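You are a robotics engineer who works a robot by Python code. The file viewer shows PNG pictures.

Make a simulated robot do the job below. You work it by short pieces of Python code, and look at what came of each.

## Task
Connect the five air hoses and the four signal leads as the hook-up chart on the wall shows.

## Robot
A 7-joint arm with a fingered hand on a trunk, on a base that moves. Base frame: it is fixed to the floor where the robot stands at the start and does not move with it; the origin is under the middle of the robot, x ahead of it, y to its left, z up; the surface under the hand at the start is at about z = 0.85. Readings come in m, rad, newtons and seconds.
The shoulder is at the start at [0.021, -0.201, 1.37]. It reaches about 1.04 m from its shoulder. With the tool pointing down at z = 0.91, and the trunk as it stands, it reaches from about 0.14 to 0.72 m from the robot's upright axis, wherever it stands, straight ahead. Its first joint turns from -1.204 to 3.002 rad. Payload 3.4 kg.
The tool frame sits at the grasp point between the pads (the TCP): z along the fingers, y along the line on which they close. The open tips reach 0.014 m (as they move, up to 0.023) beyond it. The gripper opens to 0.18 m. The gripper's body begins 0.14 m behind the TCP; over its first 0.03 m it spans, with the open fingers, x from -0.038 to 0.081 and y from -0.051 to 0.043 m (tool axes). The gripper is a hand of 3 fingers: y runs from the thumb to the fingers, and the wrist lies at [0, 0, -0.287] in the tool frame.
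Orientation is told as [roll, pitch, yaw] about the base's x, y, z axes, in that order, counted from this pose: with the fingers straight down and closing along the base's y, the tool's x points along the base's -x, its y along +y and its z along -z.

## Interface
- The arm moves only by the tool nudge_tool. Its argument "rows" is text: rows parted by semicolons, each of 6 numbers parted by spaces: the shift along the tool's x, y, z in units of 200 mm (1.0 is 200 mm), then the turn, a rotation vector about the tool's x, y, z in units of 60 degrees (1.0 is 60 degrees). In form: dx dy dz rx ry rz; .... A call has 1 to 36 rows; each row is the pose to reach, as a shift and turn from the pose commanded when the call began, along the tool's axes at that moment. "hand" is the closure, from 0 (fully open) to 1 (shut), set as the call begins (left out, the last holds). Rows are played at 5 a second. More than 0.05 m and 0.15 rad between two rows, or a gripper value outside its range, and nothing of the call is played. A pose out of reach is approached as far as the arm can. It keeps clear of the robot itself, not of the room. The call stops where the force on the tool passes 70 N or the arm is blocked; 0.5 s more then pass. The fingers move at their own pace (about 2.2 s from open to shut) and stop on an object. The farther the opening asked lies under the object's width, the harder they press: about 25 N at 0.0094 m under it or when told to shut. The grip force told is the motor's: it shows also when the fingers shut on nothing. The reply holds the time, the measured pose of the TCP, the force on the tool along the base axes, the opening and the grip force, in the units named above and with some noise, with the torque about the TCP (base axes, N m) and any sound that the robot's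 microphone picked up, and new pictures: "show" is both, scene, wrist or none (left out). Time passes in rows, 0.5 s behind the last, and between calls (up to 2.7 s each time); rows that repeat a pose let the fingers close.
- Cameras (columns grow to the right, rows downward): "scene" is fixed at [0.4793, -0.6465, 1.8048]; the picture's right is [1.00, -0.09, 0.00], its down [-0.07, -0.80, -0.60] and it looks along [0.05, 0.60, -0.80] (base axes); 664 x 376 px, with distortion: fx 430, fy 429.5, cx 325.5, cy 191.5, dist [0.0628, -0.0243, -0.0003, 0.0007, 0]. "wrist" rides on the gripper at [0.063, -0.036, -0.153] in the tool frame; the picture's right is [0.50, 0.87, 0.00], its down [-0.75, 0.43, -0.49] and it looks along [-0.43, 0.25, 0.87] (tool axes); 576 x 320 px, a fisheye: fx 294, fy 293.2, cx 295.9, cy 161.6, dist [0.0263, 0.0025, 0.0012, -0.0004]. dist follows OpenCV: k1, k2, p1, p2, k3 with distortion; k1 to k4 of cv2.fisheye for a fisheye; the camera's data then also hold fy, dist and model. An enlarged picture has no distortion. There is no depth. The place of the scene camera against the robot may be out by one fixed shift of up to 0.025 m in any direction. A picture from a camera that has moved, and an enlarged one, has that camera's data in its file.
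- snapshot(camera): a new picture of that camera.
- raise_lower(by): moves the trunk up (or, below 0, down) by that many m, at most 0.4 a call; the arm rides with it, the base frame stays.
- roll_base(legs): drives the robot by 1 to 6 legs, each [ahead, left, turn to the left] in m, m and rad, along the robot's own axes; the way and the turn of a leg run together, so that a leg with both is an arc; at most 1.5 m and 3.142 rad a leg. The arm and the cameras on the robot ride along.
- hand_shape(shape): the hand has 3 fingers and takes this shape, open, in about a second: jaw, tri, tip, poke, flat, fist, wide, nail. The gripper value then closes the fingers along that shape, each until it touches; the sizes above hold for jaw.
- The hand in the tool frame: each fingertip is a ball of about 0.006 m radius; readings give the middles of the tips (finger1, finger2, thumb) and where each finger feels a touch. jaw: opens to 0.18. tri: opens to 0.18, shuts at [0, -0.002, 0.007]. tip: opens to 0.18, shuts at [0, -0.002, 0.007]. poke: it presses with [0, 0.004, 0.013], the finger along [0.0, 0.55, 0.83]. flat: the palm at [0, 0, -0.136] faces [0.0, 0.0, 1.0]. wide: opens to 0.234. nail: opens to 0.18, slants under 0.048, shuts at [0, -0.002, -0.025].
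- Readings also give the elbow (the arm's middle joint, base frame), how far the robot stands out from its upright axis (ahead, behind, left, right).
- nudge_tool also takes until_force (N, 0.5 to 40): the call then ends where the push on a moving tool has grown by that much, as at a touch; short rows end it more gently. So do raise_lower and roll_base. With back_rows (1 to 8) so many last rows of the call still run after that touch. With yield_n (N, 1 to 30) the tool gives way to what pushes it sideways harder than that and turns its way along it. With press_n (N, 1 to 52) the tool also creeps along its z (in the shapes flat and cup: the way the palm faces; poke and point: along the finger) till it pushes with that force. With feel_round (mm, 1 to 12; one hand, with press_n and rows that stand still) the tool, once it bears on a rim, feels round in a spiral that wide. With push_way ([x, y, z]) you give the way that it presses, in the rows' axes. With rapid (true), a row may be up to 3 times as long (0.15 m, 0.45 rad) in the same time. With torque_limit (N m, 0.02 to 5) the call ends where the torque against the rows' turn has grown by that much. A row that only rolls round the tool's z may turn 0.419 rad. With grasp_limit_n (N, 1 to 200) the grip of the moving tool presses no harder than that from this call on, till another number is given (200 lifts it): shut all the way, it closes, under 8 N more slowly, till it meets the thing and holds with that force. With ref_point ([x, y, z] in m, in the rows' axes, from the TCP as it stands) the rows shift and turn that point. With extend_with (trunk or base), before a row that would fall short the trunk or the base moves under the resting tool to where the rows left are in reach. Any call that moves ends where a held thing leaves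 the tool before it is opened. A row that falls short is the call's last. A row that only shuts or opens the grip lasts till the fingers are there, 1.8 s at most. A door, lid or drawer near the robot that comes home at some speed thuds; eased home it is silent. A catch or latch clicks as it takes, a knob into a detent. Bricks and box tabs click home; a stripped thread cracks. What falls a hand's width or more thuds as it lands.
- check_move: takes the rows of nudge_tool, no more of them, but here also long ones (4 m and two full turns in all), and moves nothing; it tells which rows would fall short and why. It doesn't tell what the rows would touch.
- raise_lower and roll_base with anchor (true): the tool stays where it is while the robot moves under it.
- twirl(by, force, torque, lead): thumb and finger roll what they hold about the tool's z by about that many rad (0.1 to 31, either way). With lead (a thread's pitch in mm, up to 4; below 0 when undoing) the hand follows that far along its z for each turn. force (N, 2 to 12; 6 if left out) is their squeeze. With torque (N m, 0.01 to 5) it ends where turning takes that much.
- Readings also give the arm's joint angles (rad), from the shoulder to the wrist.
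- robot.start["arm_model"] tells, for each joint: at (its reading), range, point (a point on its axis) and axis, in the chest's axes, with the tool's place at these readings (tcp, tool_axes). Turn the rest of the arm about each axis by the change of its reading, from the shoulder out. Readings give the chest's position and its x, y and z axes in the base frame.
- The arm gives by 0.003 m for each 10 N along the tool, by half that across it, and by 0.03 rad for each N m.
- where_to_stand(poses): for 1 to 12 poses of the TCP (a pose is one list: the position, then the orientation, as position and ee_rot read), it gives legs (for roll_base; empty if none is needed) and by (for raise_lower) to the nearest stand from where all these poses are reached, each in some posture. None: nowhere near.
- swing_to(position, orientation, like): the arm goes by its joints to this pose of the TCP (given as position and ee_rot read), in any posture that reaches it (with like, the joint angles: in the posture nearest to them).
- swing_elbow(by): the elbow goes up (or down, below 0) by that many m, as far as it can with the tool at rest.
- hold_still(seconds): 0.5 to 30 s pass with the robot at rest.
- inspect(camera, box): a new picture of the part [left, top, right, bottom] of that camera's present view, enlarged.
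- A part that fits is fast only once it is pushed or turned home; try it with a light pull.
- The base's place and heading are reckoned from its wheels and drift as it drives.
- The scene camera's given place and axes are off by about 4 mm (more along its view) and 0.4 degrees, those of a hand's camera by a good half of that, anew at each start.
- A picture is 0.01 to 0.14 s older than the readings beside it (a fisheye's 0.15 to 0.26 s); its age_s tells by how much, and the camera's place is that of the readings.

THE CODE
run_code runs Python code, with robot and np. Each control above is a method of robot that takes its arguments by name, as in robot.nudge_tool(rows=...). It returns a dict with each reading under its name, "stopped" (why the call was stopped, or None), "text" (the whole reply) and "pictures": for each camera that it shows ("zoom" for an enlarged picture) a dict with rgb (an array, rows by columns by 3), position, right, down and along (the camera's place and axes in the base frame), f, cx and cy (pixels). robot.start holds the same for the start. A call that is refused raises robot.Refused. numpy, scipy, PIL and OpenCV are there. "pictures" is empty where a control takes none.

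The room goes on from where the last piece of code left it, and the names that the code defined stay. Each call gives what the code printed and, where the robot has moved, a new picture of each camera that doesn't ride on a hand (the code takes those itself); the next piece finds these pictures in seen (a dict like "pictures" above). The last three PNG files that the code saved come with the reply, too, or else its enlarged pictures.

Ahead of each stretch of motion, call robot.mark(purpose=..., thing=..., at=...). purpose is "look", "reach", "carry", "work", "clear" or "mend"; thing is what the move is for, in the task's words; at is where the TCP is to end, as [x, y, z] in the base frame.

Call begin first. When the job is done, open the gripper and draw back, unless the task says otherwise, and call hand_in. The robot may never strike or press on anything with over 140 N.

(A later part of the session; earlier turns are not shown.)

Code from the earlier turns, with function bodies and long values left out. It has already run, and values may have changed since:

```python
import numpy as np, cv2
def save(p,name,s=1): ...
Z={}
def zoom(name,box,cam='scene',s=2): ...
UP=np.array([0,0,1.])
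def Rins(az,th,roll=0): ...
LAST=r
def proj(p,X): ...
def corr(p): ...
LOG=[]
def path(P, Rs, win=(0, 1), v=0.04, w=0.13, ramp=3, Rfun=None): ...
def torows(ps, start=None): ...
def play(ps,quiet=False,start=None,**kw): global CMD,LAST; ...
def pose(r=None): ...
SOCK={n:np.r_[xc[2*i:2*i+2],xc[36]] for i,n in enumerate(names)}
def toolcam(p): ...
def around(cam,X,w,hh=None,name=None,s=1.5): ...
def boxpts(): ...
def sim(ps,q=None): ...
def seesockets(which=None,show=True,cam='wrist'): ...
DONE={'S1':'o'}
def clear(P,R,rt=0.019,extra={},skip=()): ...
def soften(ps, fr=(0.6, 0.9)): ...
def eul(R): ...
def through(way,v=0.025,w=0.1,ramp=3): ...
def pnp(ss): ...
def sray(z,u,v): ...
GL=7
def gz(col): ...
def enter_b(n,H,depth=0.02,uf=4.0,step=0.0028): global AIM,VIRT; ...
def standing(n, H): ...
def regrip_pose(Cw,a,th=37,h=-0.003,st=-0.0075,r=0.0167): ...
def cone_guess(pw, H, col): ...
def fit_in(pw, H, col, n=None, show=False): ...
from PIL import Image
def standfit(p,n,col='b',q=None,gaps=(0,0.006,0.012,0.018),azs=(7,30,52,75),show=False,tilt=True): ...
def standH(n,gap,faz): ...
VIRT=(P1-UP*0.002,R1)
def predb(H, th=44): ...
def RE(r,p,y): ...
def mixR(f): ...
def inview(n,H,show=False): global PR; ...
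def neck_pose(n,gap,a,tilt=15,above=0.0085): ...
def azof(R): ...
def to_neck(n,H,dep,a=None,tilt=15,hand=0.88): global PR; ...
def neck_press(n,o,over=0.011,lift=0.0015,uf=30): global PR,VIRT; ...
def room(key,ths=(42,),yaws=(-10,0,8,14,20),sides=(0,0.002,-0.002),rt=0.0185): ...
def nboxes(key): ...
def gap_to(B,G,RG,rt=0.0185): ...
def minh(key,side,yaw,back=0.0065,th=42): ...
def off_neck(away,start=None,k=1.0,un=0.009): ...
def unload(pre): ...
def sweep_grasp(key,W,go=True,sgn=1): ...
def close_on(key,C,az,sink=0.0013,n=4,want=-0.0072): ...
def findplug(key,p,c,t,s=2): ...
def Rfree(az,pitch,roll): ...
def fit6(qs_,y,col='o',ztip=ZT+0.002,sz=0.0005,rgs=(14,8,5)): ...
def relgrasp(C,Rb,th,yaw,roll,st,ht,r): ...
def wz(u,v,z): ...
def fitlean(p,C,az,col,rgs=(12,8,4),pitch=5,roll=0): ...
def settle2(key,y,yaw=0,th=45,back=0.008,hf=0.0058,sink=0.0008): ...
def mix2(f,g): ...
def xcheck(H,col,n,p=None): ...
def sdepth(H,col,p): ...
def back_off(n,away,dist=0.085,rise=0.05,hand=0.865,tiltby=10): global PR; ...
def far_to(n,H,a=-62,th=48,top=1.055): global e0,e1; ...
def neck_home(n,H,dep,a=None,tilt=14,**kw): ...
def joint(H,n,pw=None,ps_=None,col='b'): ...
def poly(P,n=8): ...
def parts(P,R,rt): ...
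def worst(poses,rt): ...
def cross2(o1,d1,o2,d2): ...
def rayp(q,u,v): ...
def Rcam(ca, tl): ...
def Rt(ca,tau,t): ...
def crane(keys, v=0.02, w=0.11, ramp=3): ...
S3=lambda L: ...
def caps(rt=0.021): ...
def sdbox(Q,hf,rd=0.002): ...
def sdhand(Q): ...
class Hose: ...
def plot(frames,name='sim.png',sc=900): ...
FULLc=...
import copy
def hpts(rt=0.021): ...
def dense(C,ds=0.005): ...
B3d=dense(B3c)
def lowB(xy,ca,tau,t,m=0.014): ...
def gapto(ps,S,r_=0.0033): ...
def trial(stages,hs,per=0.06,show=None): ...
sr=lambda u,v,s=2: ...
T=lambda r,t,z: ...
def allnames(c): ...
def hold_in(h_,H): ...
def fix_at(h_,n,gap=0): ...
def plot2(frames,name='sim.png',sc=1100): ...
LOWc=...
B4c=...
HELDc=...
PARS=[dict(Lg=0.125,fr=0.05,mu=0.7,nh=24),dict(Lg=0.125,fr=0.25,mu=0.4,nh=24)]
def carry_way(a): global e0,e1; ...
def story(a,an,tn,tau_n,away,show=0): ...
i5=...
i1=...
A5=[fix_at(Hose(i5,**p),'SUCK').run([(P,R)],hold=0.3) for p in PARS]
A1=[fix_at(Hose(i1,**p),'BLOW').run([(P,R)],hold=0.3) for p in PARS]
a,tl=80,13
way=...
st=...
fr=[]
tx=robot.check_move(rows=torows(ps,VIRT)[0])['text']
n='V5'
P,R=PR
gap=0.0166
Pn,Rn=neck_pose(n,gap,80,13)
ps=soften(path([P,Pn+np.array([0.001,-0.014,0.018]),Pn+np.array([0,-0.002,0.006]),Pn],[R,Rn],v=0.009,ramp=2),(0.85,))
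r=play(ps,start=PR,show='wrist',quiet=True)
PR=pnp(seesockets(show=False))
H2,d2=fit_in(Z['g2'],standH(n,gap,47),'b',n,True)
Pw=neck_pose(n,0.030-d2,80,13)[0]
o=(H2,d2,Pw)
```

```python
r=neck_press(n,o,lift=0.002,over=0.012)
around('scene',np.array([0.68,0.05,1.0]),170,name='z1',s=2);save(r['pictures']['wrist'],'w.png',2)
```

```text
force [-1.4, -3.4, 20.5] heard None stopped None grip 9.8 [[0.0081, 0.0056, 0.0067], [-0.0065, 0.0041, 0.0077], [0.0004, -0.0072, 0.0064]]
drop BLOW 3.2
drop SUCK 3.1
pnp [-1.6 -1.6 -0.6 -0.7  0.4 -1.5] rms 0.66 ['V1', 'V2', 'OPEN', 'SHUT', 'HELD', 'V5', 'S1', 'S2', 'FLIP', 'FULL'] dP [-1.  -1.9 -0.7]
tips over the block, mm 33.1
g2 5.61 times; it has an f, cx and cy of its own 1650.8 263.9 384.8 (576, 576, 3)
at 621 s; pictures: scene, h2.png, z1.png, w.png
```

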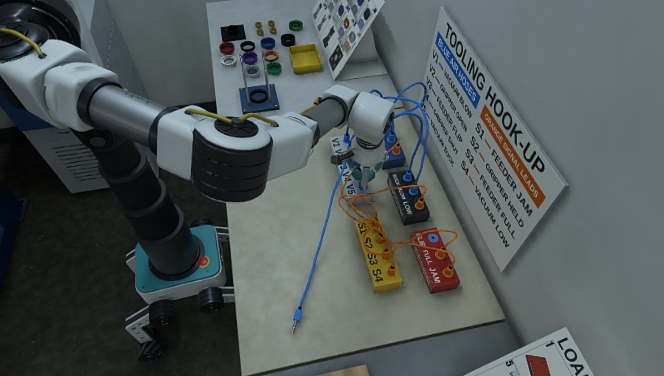

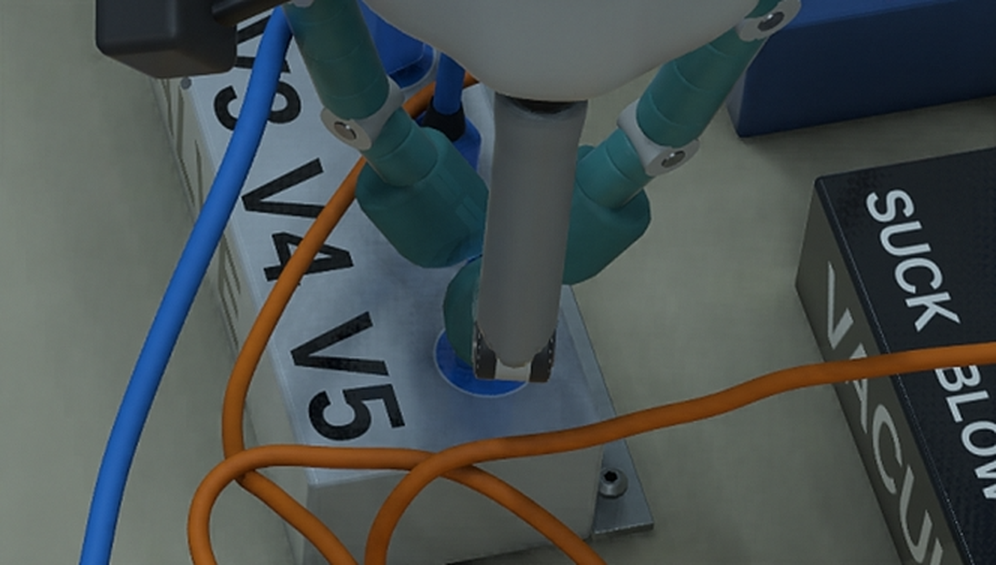

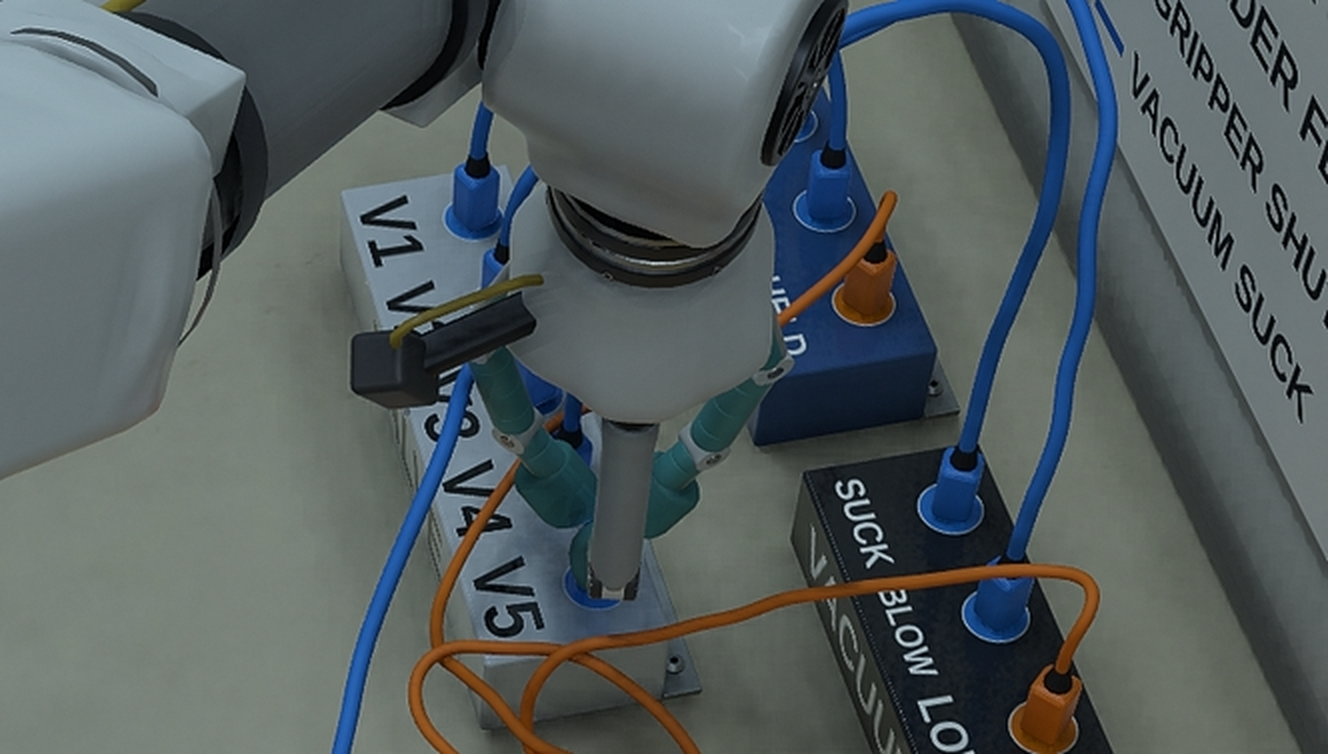

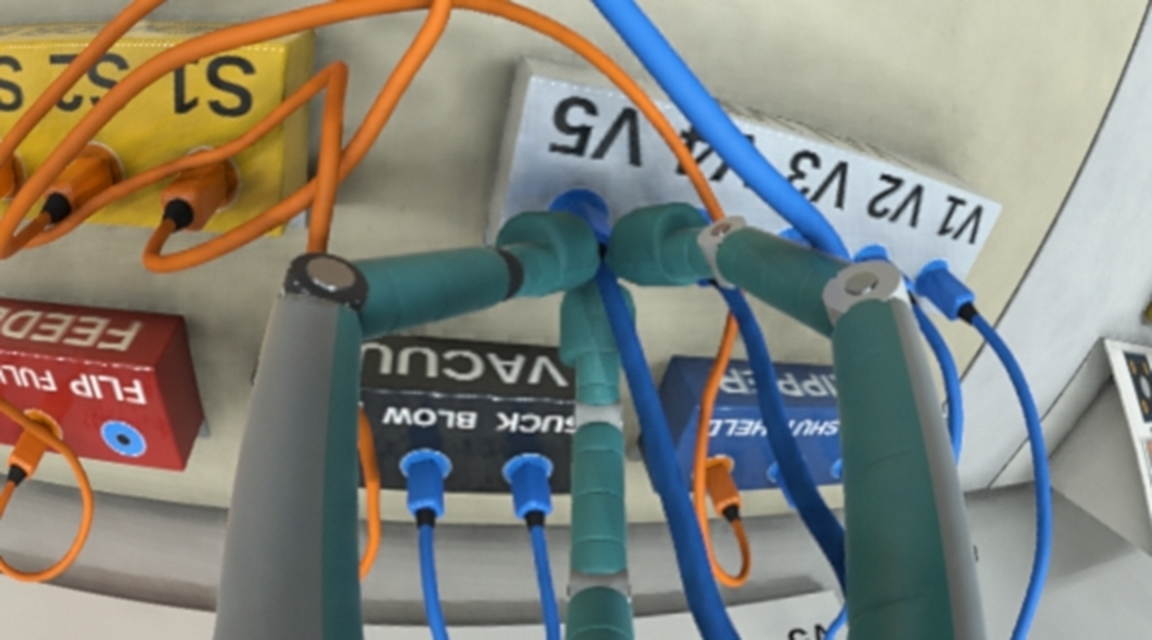

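```python
print(LAST['text'][:900])
zoom('g2',[265,85,325,145],'wrist',1.4)
q=corr(Z['g2']);im=cv2.resize(q['rgb'],None,fx=1.4,fy=1.4)
qt=toolcam(Z['g2'])
for gp_,col in ((0,(255,255,0)),(0.003,(255,0,255))):
    Hh=standH(n,gp_,47.5);B=boxpts();X=Hh[0]+B@Hh[1].T;uv=(proj(qt,X)+.5)*1.4-.5
    cv2.polylines(im,[cv2.convexHull(uv.astype(np.int32))],True,col,1)
Image.fromarray(im).save('ov2.png')
H3,d3=fit_in(Z['g2'],standH(n,0.001,47.5),'b',n,False)
```

```text
time: 620.8
position: [0.6649, 0.0505, 0.9313]
ee_rot: [0.232, 0.001, -0.179]
force: [-1.4, -3.4, 20.5]
torque: [-0.02, 0.0, 0.0]
width: 0.0039
gripper_force: 9.8
shape: jaw
fingertips: [[0.0081, 0.0056, 0.0067], [-0.0065, 0.0041, 0.0077], [0.0004, -0.0072, 0.0064]]
touch: [[0.0032, 0.0027, 0.008], [-0.0032, 0.0023, 0.0087], [0.0, -0.0032, 0.0073]]
joint angles: [1.59, 0.836, -2.018, 1.698, 1.618, -0.929, -0.4]
elbow: [0.4085, -0.2341, 1.3685]
joints allow a turn about the tool's z of: [3.491, -2.443]
trunk travel left (down, up): [-0.485, 0.057]
robot x, y, heading: [0.0272, 0.1753, 0.174]
stands out: [0.661, 0.277, 0.265, 0.557]
chest position: [0.032, 0.1674, 1.3766]
chest axes: [[0.9851, 0.1722, -0.0021], [-0.1722, 0.985, 0.0046], [0.0028, -0.0041, 1.0]]
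g2 7.31 times; it has an f, cx and cy of its own 2148.7 294.5 636.3 (576, 576, 3)
depth 26.9 body off [-1.4 -0.7] dir [ 0.034  0.076 -0.997] tips [[-18.2, -7.5, -7.1], [-16.8, 6.9, -9.8], [-16.5, 3.4, 3.0]] rms 1.22 9 15 0
at 621 s; pictures: g2.png, ov2.png
```

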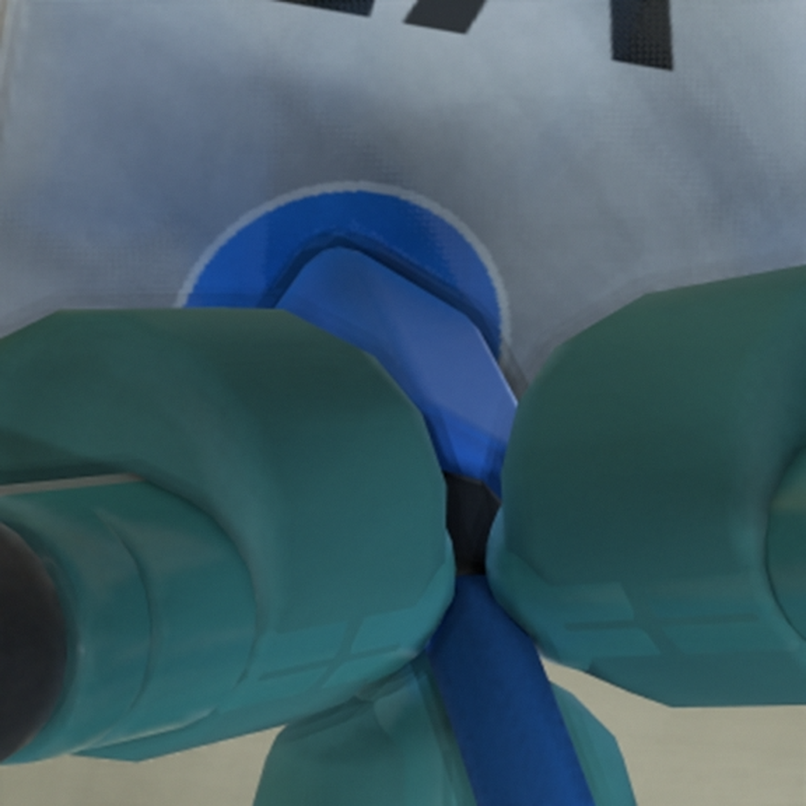

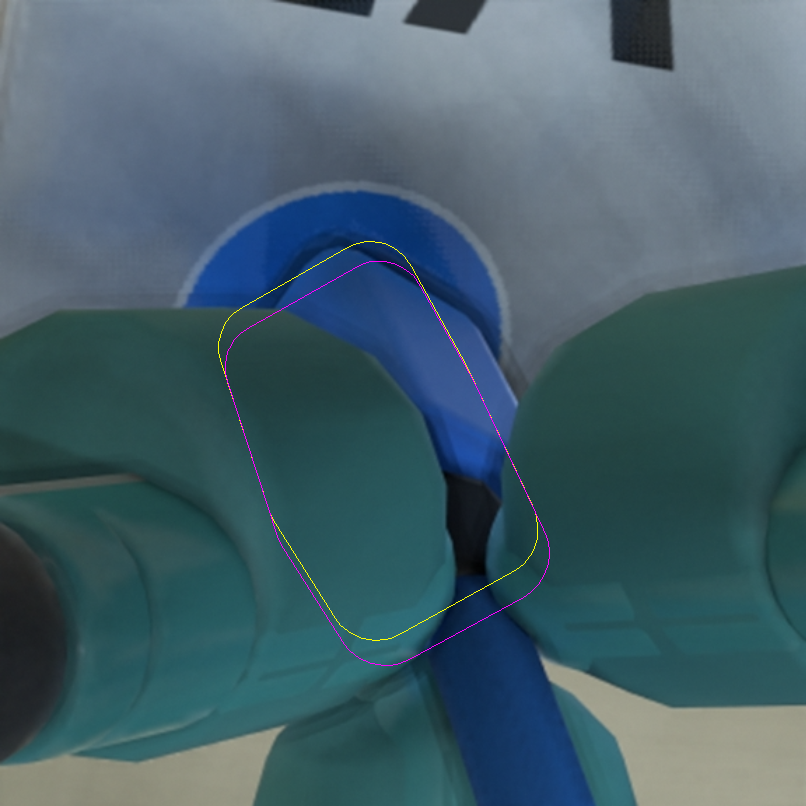

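```python
zoom('g2',[270,88,315,128],'wrist',1.4);qt=toolcam(Z['g2']);img=Z['g2']['rgb']
# ring centre as seen now, to take out any pose error
ring=SOCK[n]+np.array([[np.cos(x),np.sin(x),0] for x in np.radians(np.arange(0,360,6))])*0.0135
ims=[]
for faz in (10,20):
    im=cv2.resize(img,None,fx=1.3,fy=1.3)
    uv=(proj(qt,(ring-PR[0])@PR[1])+.5)*1.3-.5;cv2.polylines(im,[uv.astype(np.int32)],True,(0,255,0),1)
    for gp_,col in ((0,(255,255,0)),(0.003,(255,0,255))):
        Hh=standH(n,gp_,faz);X=Hh[0]+boxpts()@Hh[1].T;uv=(proj(qt,X)+.5)*1.3-.5
        cv2.polylines(im,[cv2.convexHull(uv.astype(np.int32))],True,col,1)
    ims.append(im)
Image.fromarray(np.hstack(ims)).save('ov2.png')
for r_ in LOG:
    if r_.get('heard') and 'snap' in str(r_['heard']) and r_['gripper_force']>8: print(r_['time'],r_['force'],r_['gripper_force'],r_['width'],r_['position'],r_['stopped'] is not None)
```

```text
g2 7.31 times; it has an f, cx and cy of its own 2148.7 313.7 687.2 (576, 576, 3)
27.8 [-0.3, -2.4, 14.4] 16.4 0.0069 [0.6812, -0.0889, 0.9062] False
50.1 [-0.2, 0.1, -2.7] 15.7 0.0062 [0.6879, -0.1317, 0.9113] False
71.1 [0.5, -0.4, -5.7] 16.2 0.0053 [0.69, -0.1757, 0.913] False
89.4 [1.8, 0.2, -2.3] 16.3 0.0041 [0.6895, -0.2194, 0.9119] False
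182.0 [0.0, 0.6, -4.1] 16.1 0.0052 [0.6951, -0.2175, 0.9108] False
199.8 [2.4, -1.1, -1.1] 15.9 0.0064 [0.7957, -0.0322, 0.9108] False
262.7 [-0.8, -1.1, -2.3] 16.1 0.0101 [0.8185, -0.2223, 0.9117] False
283.2 [-0.5, 2.0, -3.1] 16.1 0.0078 [0.8111, -0.1615, 0.9128] False
303.0 [-2.1, 0.8, -5.8] 16.5 0.0094 [0.7771, 0.1794, 0.913] False
342.2 [-2.6, 0.8, 16.9] 16.0 0.0042 [0.6665, 0.0547, 0.9299] False
372.0 [-5.1, -1.3, 14.8] 13.4 0.0026 [0.7914, 0.0709, 0.9317] False
398.2 [-3.2, -0.1, 17.5] 15.2 0.0017 [0.6611, 0.0994, 0.9309] False
431.1 [-1.0, 0.6, -2.7] 15.8 0.0105 [0.7749, 0.1793, 0.9116] False
457.6 [-0.7, 2.0, 16.7] 14.8 0.0065 [0.7775, 0.2222, 0.9301] False
480.1 [-3.7, 1.3, 17.9] 9.5 0.0014 [0.6536, 0.1445, 0.9322] False
500.9 [-2.5, 0.5, 20.9] 14.6 0.0034 [0.6506, 0.1868, 0.9303] False
529.1 [0.6, 1.8, 17.6] 14.9 0.005 [0.7716, 0.2683, 0.9309] False
552.8 [-2.7, 1.2, 20.6] 11.2 0.0013 [0.6439, 0.2316, 0.9309] False
576.4 [-4.0, -2.7, 16.1] 14.8 0.0014 [0.7975, 0.0266, 0.931] False
611.6 [-3.0, 0.3, 17.4] 14.9 0.0035 [0.7933, 0.07, 0.9317] False
at 621 s; pictures: g2.png, ov2.png
```

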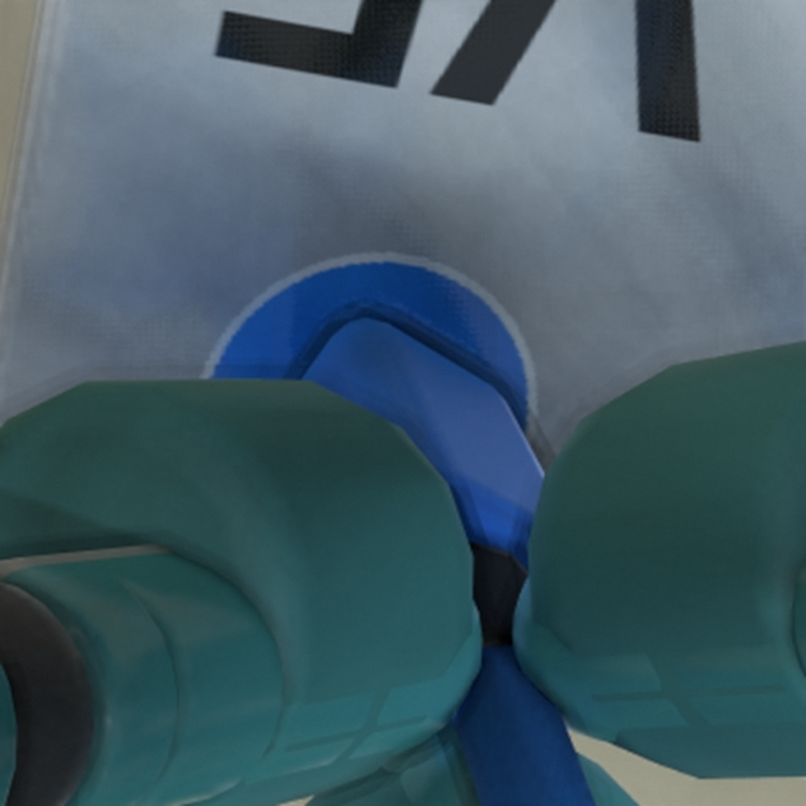

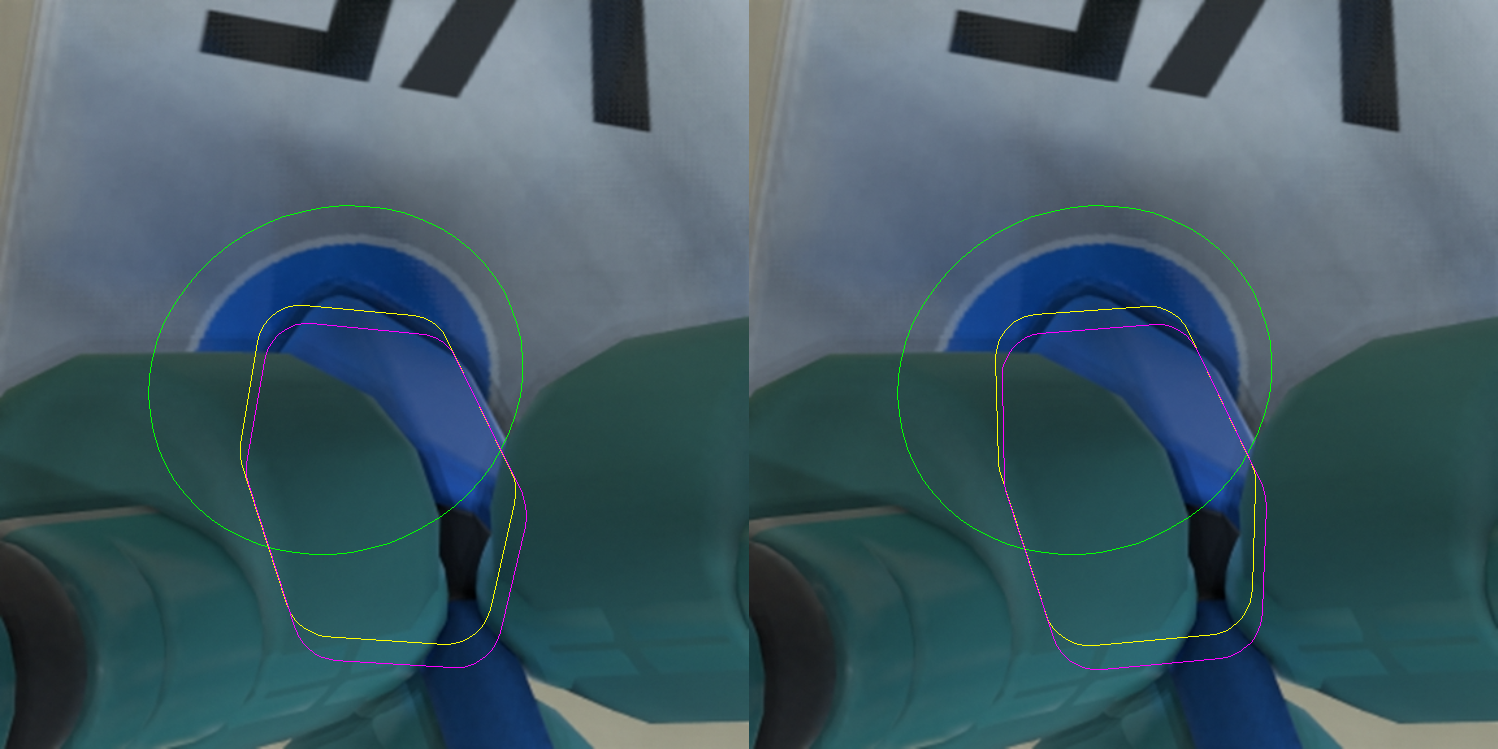

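```python
ring=SOCK[n]+np.array([[np.cos(x),np.sin(x),0] for x in np.radians(np.arange(0,360,6))])*0.0113
ims=[]
for faz in (72,80):
    im=cv2.resize(img,None,fx=2.6,fy=2.6,interpolation=cv2.INTER_CUBIC)
    uv=(proj(qt,(ring-PR[0])@PR[1])+.5)*2.6-.5;cv2.polylines(im,[uv.astype(np.int32)],True,(0,255,0),1)
    for gp_,col in ((0,(255,255,0)),(0.002,(255,0,255))):
        Hh=standH(n,gp_,faz);X=Hh[0]+boxpts()@Hh[1].T;uv=(proj(qt,X)+.5)*2.6-.5
        cv2.polylines(im,[cv2.convexHull(uv.astype(np.int32))],True,col,1)
    ims.append(im[420:1250,350:1100])
Image.fromarray(np.hstack(ims)).save('ov2.png')
```

```text
at 621 s; pictures: ov2.png
```

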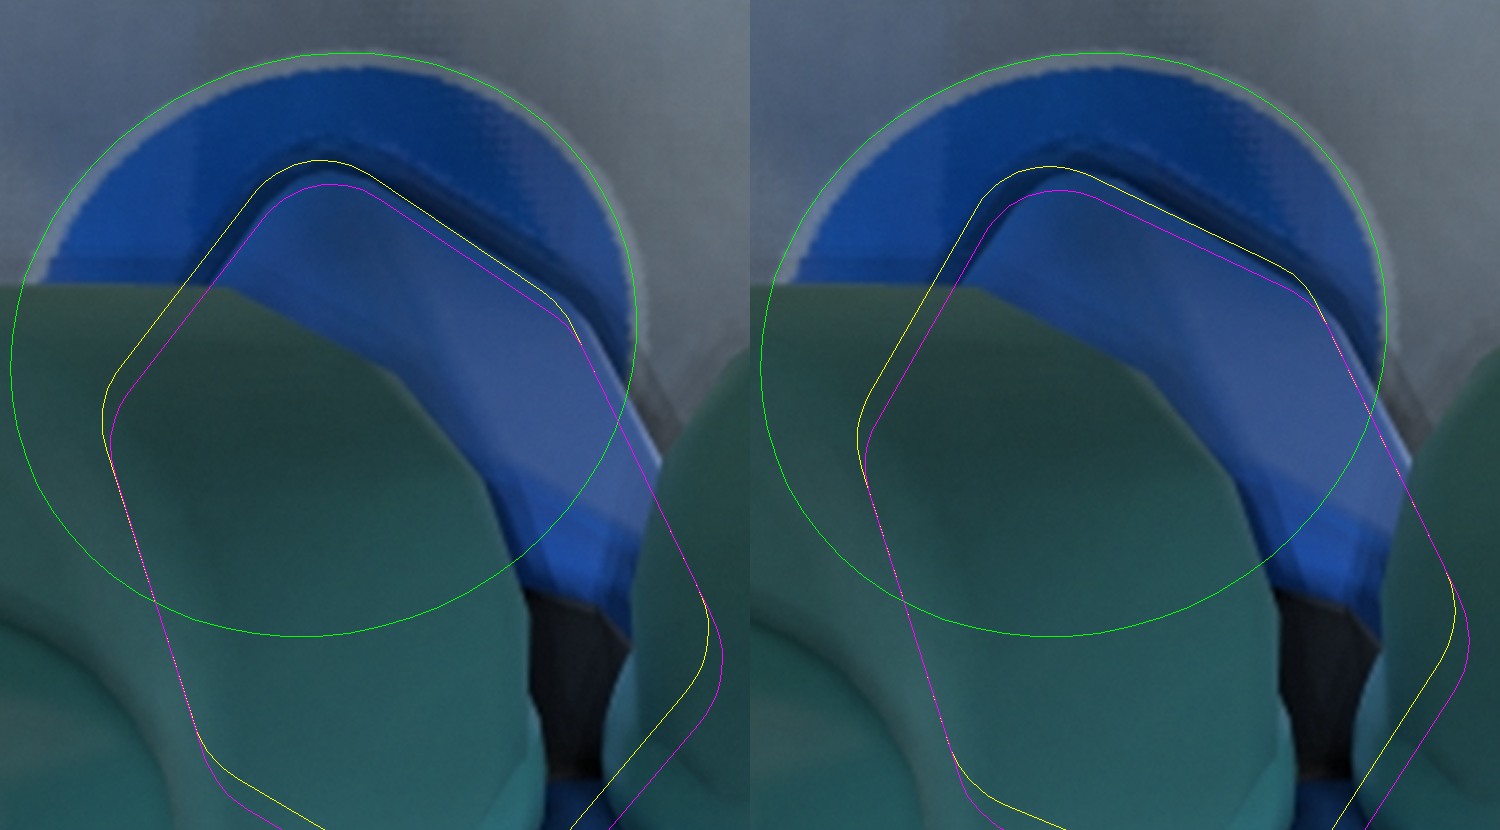

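```python
Pv,Rv=VIRT;z0=LAST['position'][2];pic0=Z['g2']
robot.mark(purpose='work',thing='air hose plug into V5',at=(PR[0]-UP*0.001).round(4).tolist())
sh=np.array([-0.0003,-0.0006,0])
seq=[(Pv+UP*0.002+sh,Rv),(Pv+UP*0.002+sh,Rv),(Pv+sh,Rv),(Pv-UP*0.0015+sh,Rv),(Pv-UP*0.003+sh,Rv)]
r=play(seq,start=VIRT,hand=1.0,grasp_limit_n=24,show='wrist',quiet=True);VIRT=seq[-1]
print(r['force'],r.get('heard'),r['stopped'],r['gripper_force'],r['fingertips'],r['position'])
PR=pnp(seesockets(show=False));print('tips over the block',round(((PR[0]+PR[1]@np.array([0,0,0.007]))[2]-SOCK[n][2])*1000,1))
zoom('g2',[270,88,315,128],'wrist',1.4);Image.fromarray(np.hstack([pic0['rgb'],Z['g2']['rgb']])).save('ov2.png')
```

```text
[-1.8, -5.1, 23.5] None None 24.0 [[0.0073, 0.0056, 0.0065], [-0.0065, 0.0041, 0.0077], [0.0005, -0.0062, 0.0058]] [0.6646, 0.0494, 0.9303]
drop BLOW 3.2
drop SUCK 3.2
pnp [-1.2 -1.   0.6 -1.5  0.  -0. ] rms 0.63 ['V1', 'V2', 'OPEN', 'SHUT', 'HELD', 'V5', 'S1', 'S2', 'FLIP', 'FULL'] dP [ 0.1 -1.  -1.2]
tips over the block 32.3
g2 7.31 times; it has an f, cx and cy of its own 2148.7 313.7 687.2 (576, 576, 3)
at 622 s; pictures: scene, g2.png, ov2.png
```

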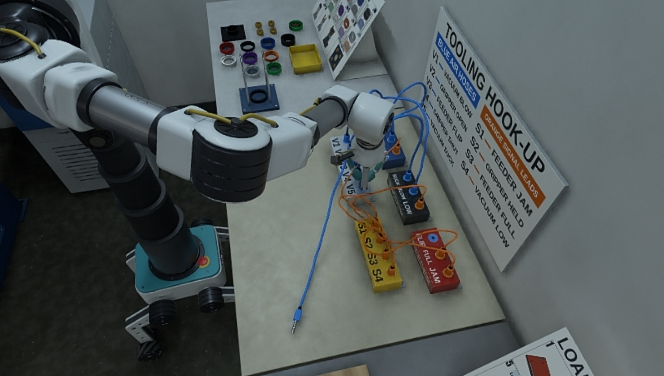

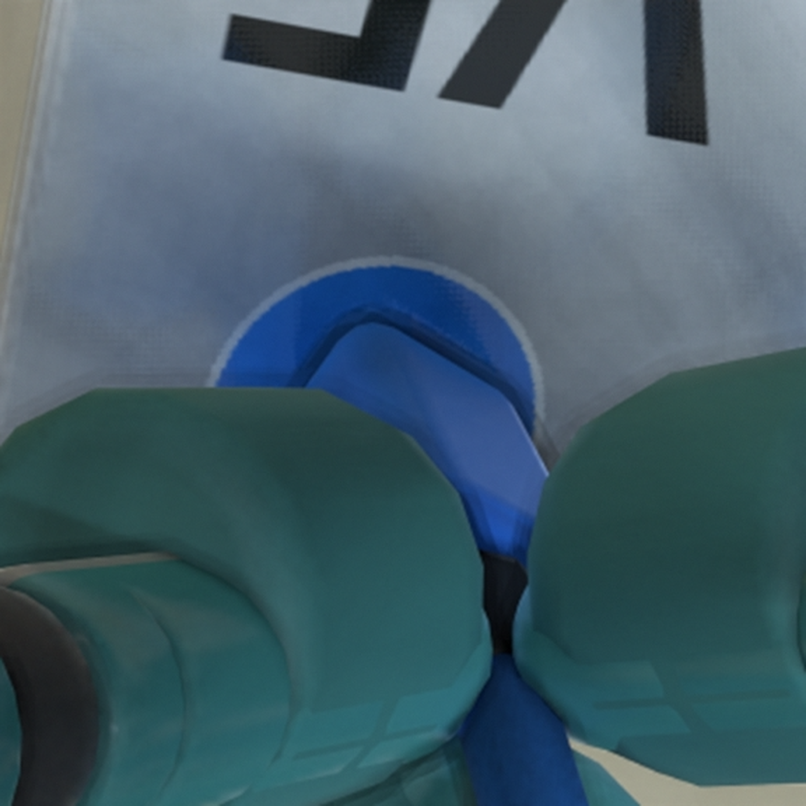

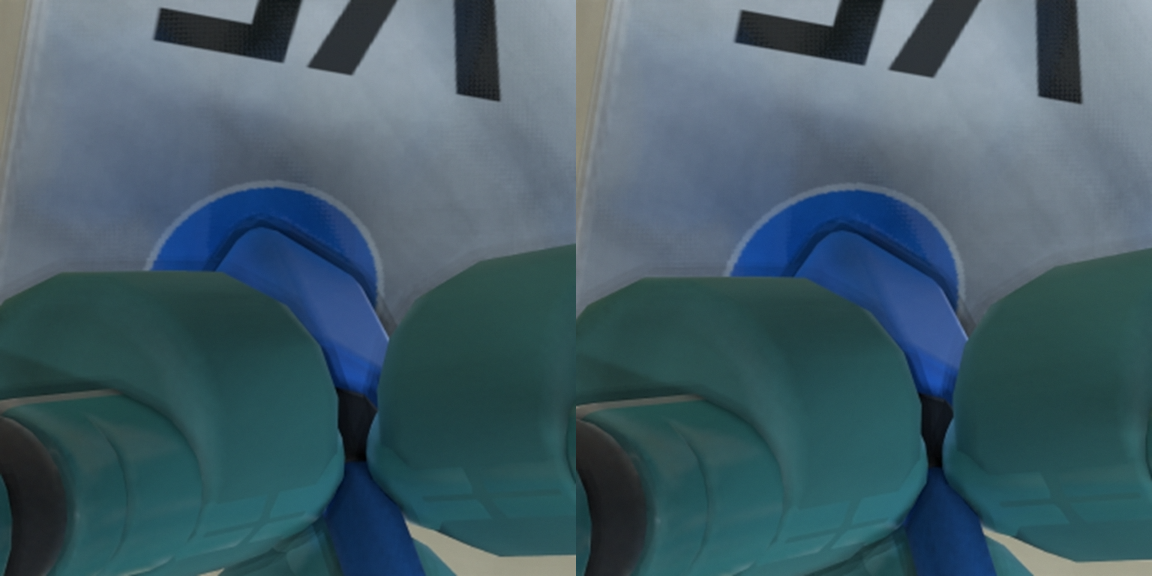

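```python
Pv,Rv=VIRT;P,R=pose();print(Pv-P)
robot.mark(purpose='work',thing='light pull on the air hose plug in V5',at=(P+UP*0.001).round(4).tolist())
Pq=P+np.array([0.0005,0.001,0]);seq=[(Pv*0.5+Pq*0.5,R),(Pq,R),(Pq+UP*0.003,R),(Pq+UP*0.0045,R),(Pq+UP*0.0045,R)]
r=play(seq,start=VIRT,show='wrist',quiet=True);VIRT=seq[-1]
print(r['force'],r.get('heard'),r['stopped'],r['gripper_force'],r['fingertips'],r['position'])
pic1=Z['g2'];zoom('g2',[270,88,315,128],'wrist',1.4);Image.fromarray(np.hstack([pic1['rgb'],Z['g2']['rgb']])).save('ov2.png')
PR=pnp(seesockets(show=False));print('tips over the block',round(((PR[0]+PR[1]@np.array([0,0,0.007]))[2]-SOCK[n][2])*1000,1))
```

```text
[-0.0018 -0.0015 -0.014 ]
[-0.9, -3.0, -0.2] None None 4.8 [[0.0086, 0.005, 0.0079], [-0.0072, 0.0031, 0.0088], [-0.0001, -0.0067, 0.0065]] [0.6661, 0.0507, 0.936]
g2 7.31 times; it has an f, cx and cy of its own 2148.7 313.7 687.2 (576, 576, 3)
pnp [-1.6 -2.1  0.3 -1.8  2.1  0.7] rms 0.97 ['V1', 'V2', 'OPEN', 'SHUT', 'HELD', 'V5', 'SUCK', 'BLOW', 'S1', 'S2', 'FLIP', 'FULL'] dP [-0.8 -1.4 -1.5]
tips over the block 37.7
at 624 s; pictures: scene, g2.png, ov2.png
```

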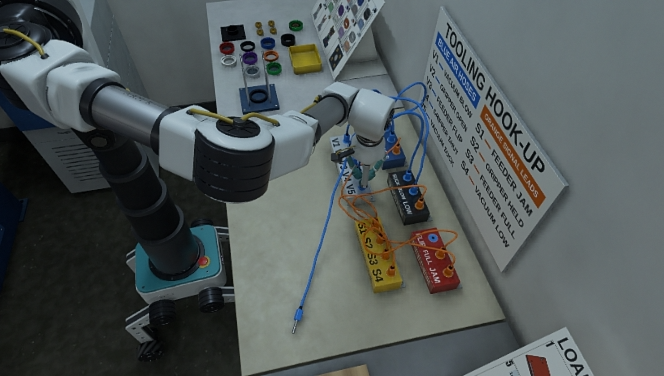

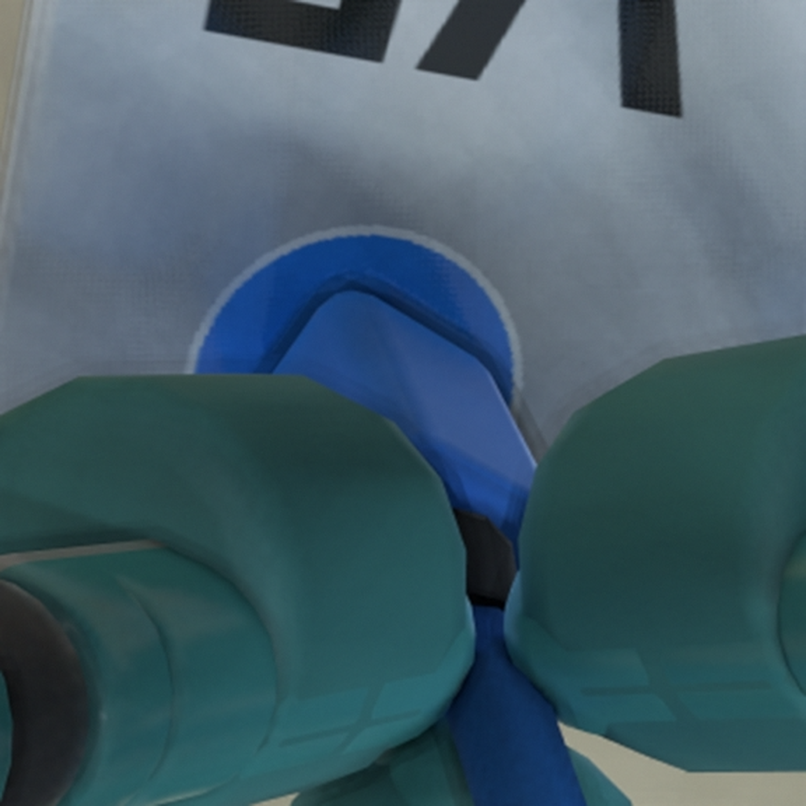

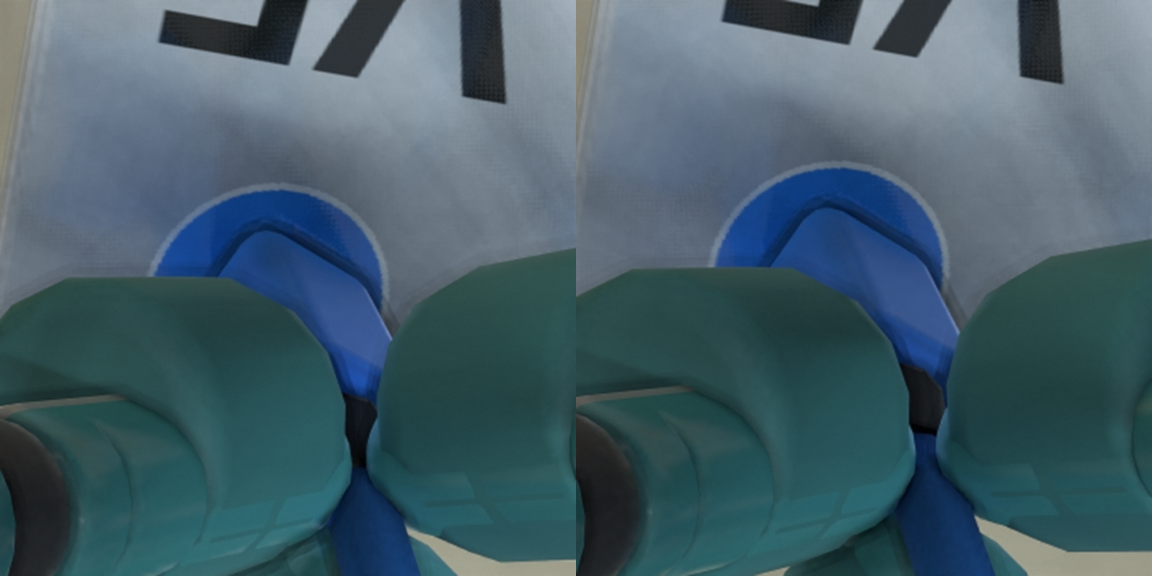

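```python
DONE['V5']='b'
P,R=PR;Rm=Rins(72,-8);e0,e1=np.degrees(eul(R)),np.degrees(eul(Rm))
way=[(P,R),(P+np.array([0.001,-0.004,0.02]),R),(P+np.array([0.006,-0.03,0.055]),R),(np.array([0.655,-0.035,1.04]),mixR(0.15)),(np.array([0.60,-0.09,1.07]),mixR(0.6)),(np.array([0.54,-0.15,1.05]),Rm)]
ps=[(P,R),(P,R)]+soften(through(way,v=0.024,w=0.1),(0.85,))
tx=robot.check_move(rows=torows(ps,PR)[0])['text'];print(len(ps),tx[:22],gapto(ps[2:],LOWc,0.002),gapto(ps[2:],dense(FULLc),0.002),gapto(ps[2:],B4c))
if 'every row' in tx:
    robot.mark(purpose='clear',thing='air hose plug in V5',at=ps[-1][0].round(4).tolist())
    r=play(ps,start=PR,hand=0.865,grasp_limit_n=GL,show='wrist',quiet=True);print(r['force'],r['width'],r.get('touch'),r.get('heard'),r['stopped'])
    for k in ('V1','V2','V3','V4','V5'): standfit(around('scene',SOCK[k]+UP*0.018,70),k,col='b',gaps=(0,0.004))
    around('scene',np.array([0.70,0.08,0.98]),200,name='z1',s=2);around('scene',np.array([0.48,-0.26,0.86]),120,name='z2',s=1.5);save(r['pictures']['wrist'],'w.png',2)
```

```text
19 every row is in reach
 10 64 20
[-1.2, 0.4, 0.1] 0.025 None None None
V1 gap under plug mm 0.0 xy [ 0.2 -0. ] face az 25.3 edge pts 76
V2 gap under plug mm -0.1 xy [ 0.2 -0. ] face az 23.4 edge pts 72
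V3 gap under plug mm -0.3 xy [ 0.1 -0. ] face az 22.8 edge pts 48
V4 gap under plug mm -0.5 xy [ 0.2 -0. ] face az 46.7 edge pts 56
V5 gap under plug mm 0.9 xy [-0.  0.] face az -15.0 edge pts 77
at 629 s; pictures: scene, z1.png, z2.png, w.png
```

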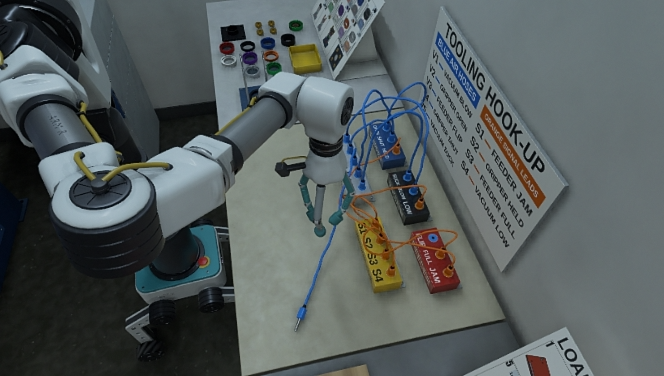

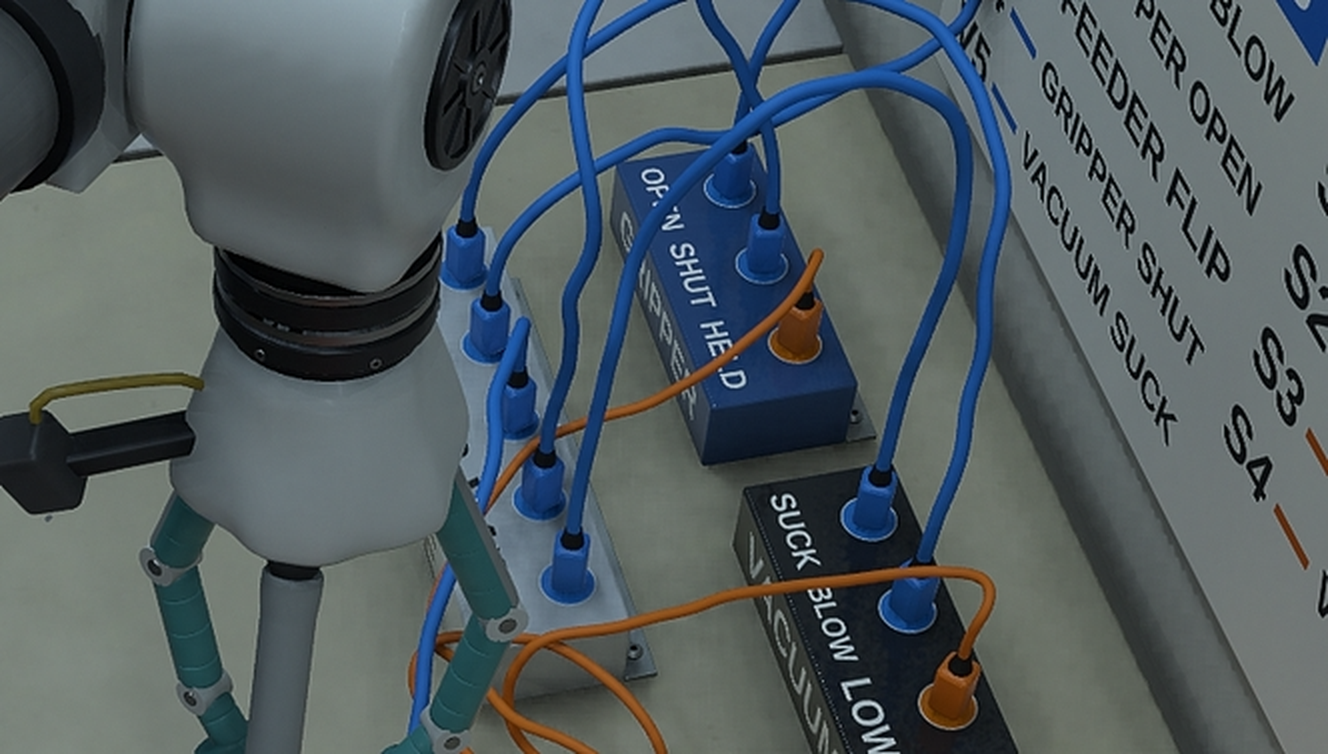

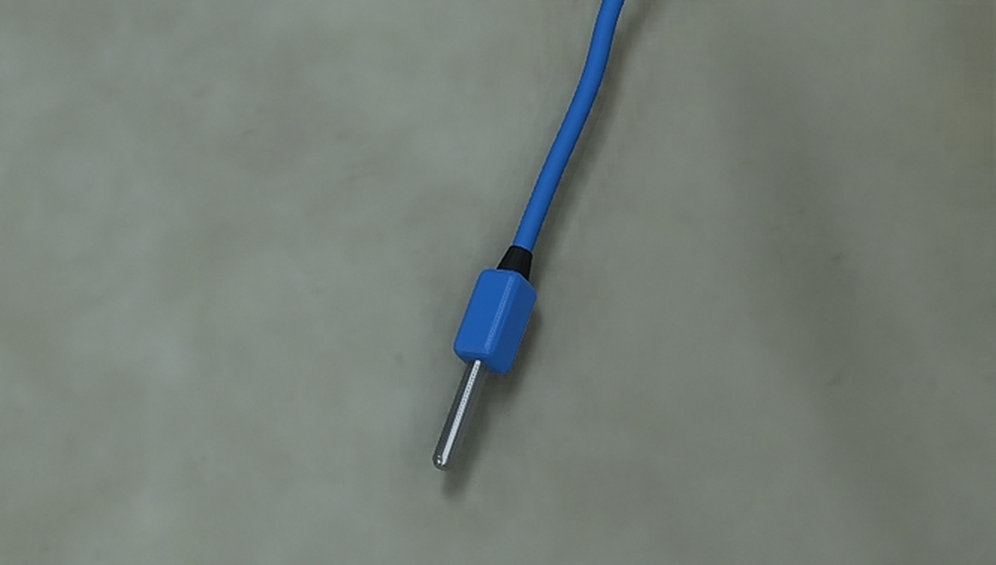

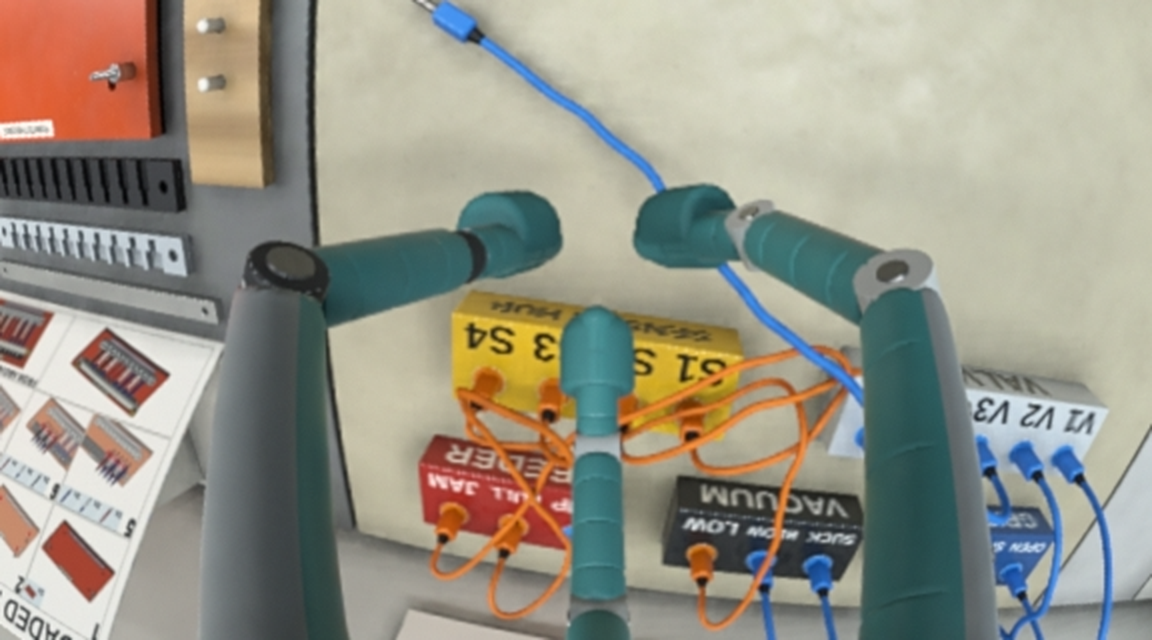

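```python
for i in range(3):
    for k in ('V5','V4','SUCK','BLOW'): standfit(around('scene',SOCK[k]+UP*0.018,70+6*i),k,col='b',gaps=(0,0.004))
ims=[]
for k in ('V5','V4','SUCK'):
    p=around('scene',SOCK[k]+UP*0.018,60);q=corr(p);u,v=proj(q,SOCK[k]+UP*0.018)[0];u,v=int(u),int(v);ims.append(cv2.resize(p['rgb'][v-85:v+85,u-55:u+55],None,fx=4.5,fy=4.5,interpolation=cv2.INTER_CUBIC))
Image.fromarray(np.clip(np.hstack(ims)*1.5,0,255).astype(np.uint8)).save('ov2.png')
```

```text
V5 gap under plug mm 0.9 xy [-0.  0.] face az -15.0 edge pts 77
V4 gap under plug mm -0.5 xy [ 0.2 -0. ] face az 46.4 edge pts 55
SUCK gap under plug mm -0.3 xy [ 0.3 -0. ] face az -19.5 edge pts 73
BLOW gap under plug mm 0.3 xy [ 0.4 -0.1] face az 23.9 edge pts 33
V5 gap under plug mm 0.8 xy [ 0. -0.] face az -14.9 edge pts 71
V4 gap under plug mm -0.6 xy [ 0.2 -0. ] face az 32.1 edge pts 56
SUCK gap under plug mm -0.3 xy [ 0.3 -0. ] face az 70.8 edge pts 66
BLOW gap under plug mm 0.2 xy [ 0.4 -0.1] face az 23.1 edge pts 30
V5 gap under plug mm 0.8 xy [ 0.1 -0. ] face az -15.1 edge pts 66
V4 gap under plug mm -0.5 xy [ 0.1 -0. ] face az 46.1 edge pts 54
SUCK gap under plug mm -0.3 xy [ 0.3 -0. ] face az 70.4 edge pts 61
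BLOW gap under plug mm 0.2 xy [ 0.4 -0.1] face az 22.3 edge pts 31
at 629 s; pictures: ov2.png
```

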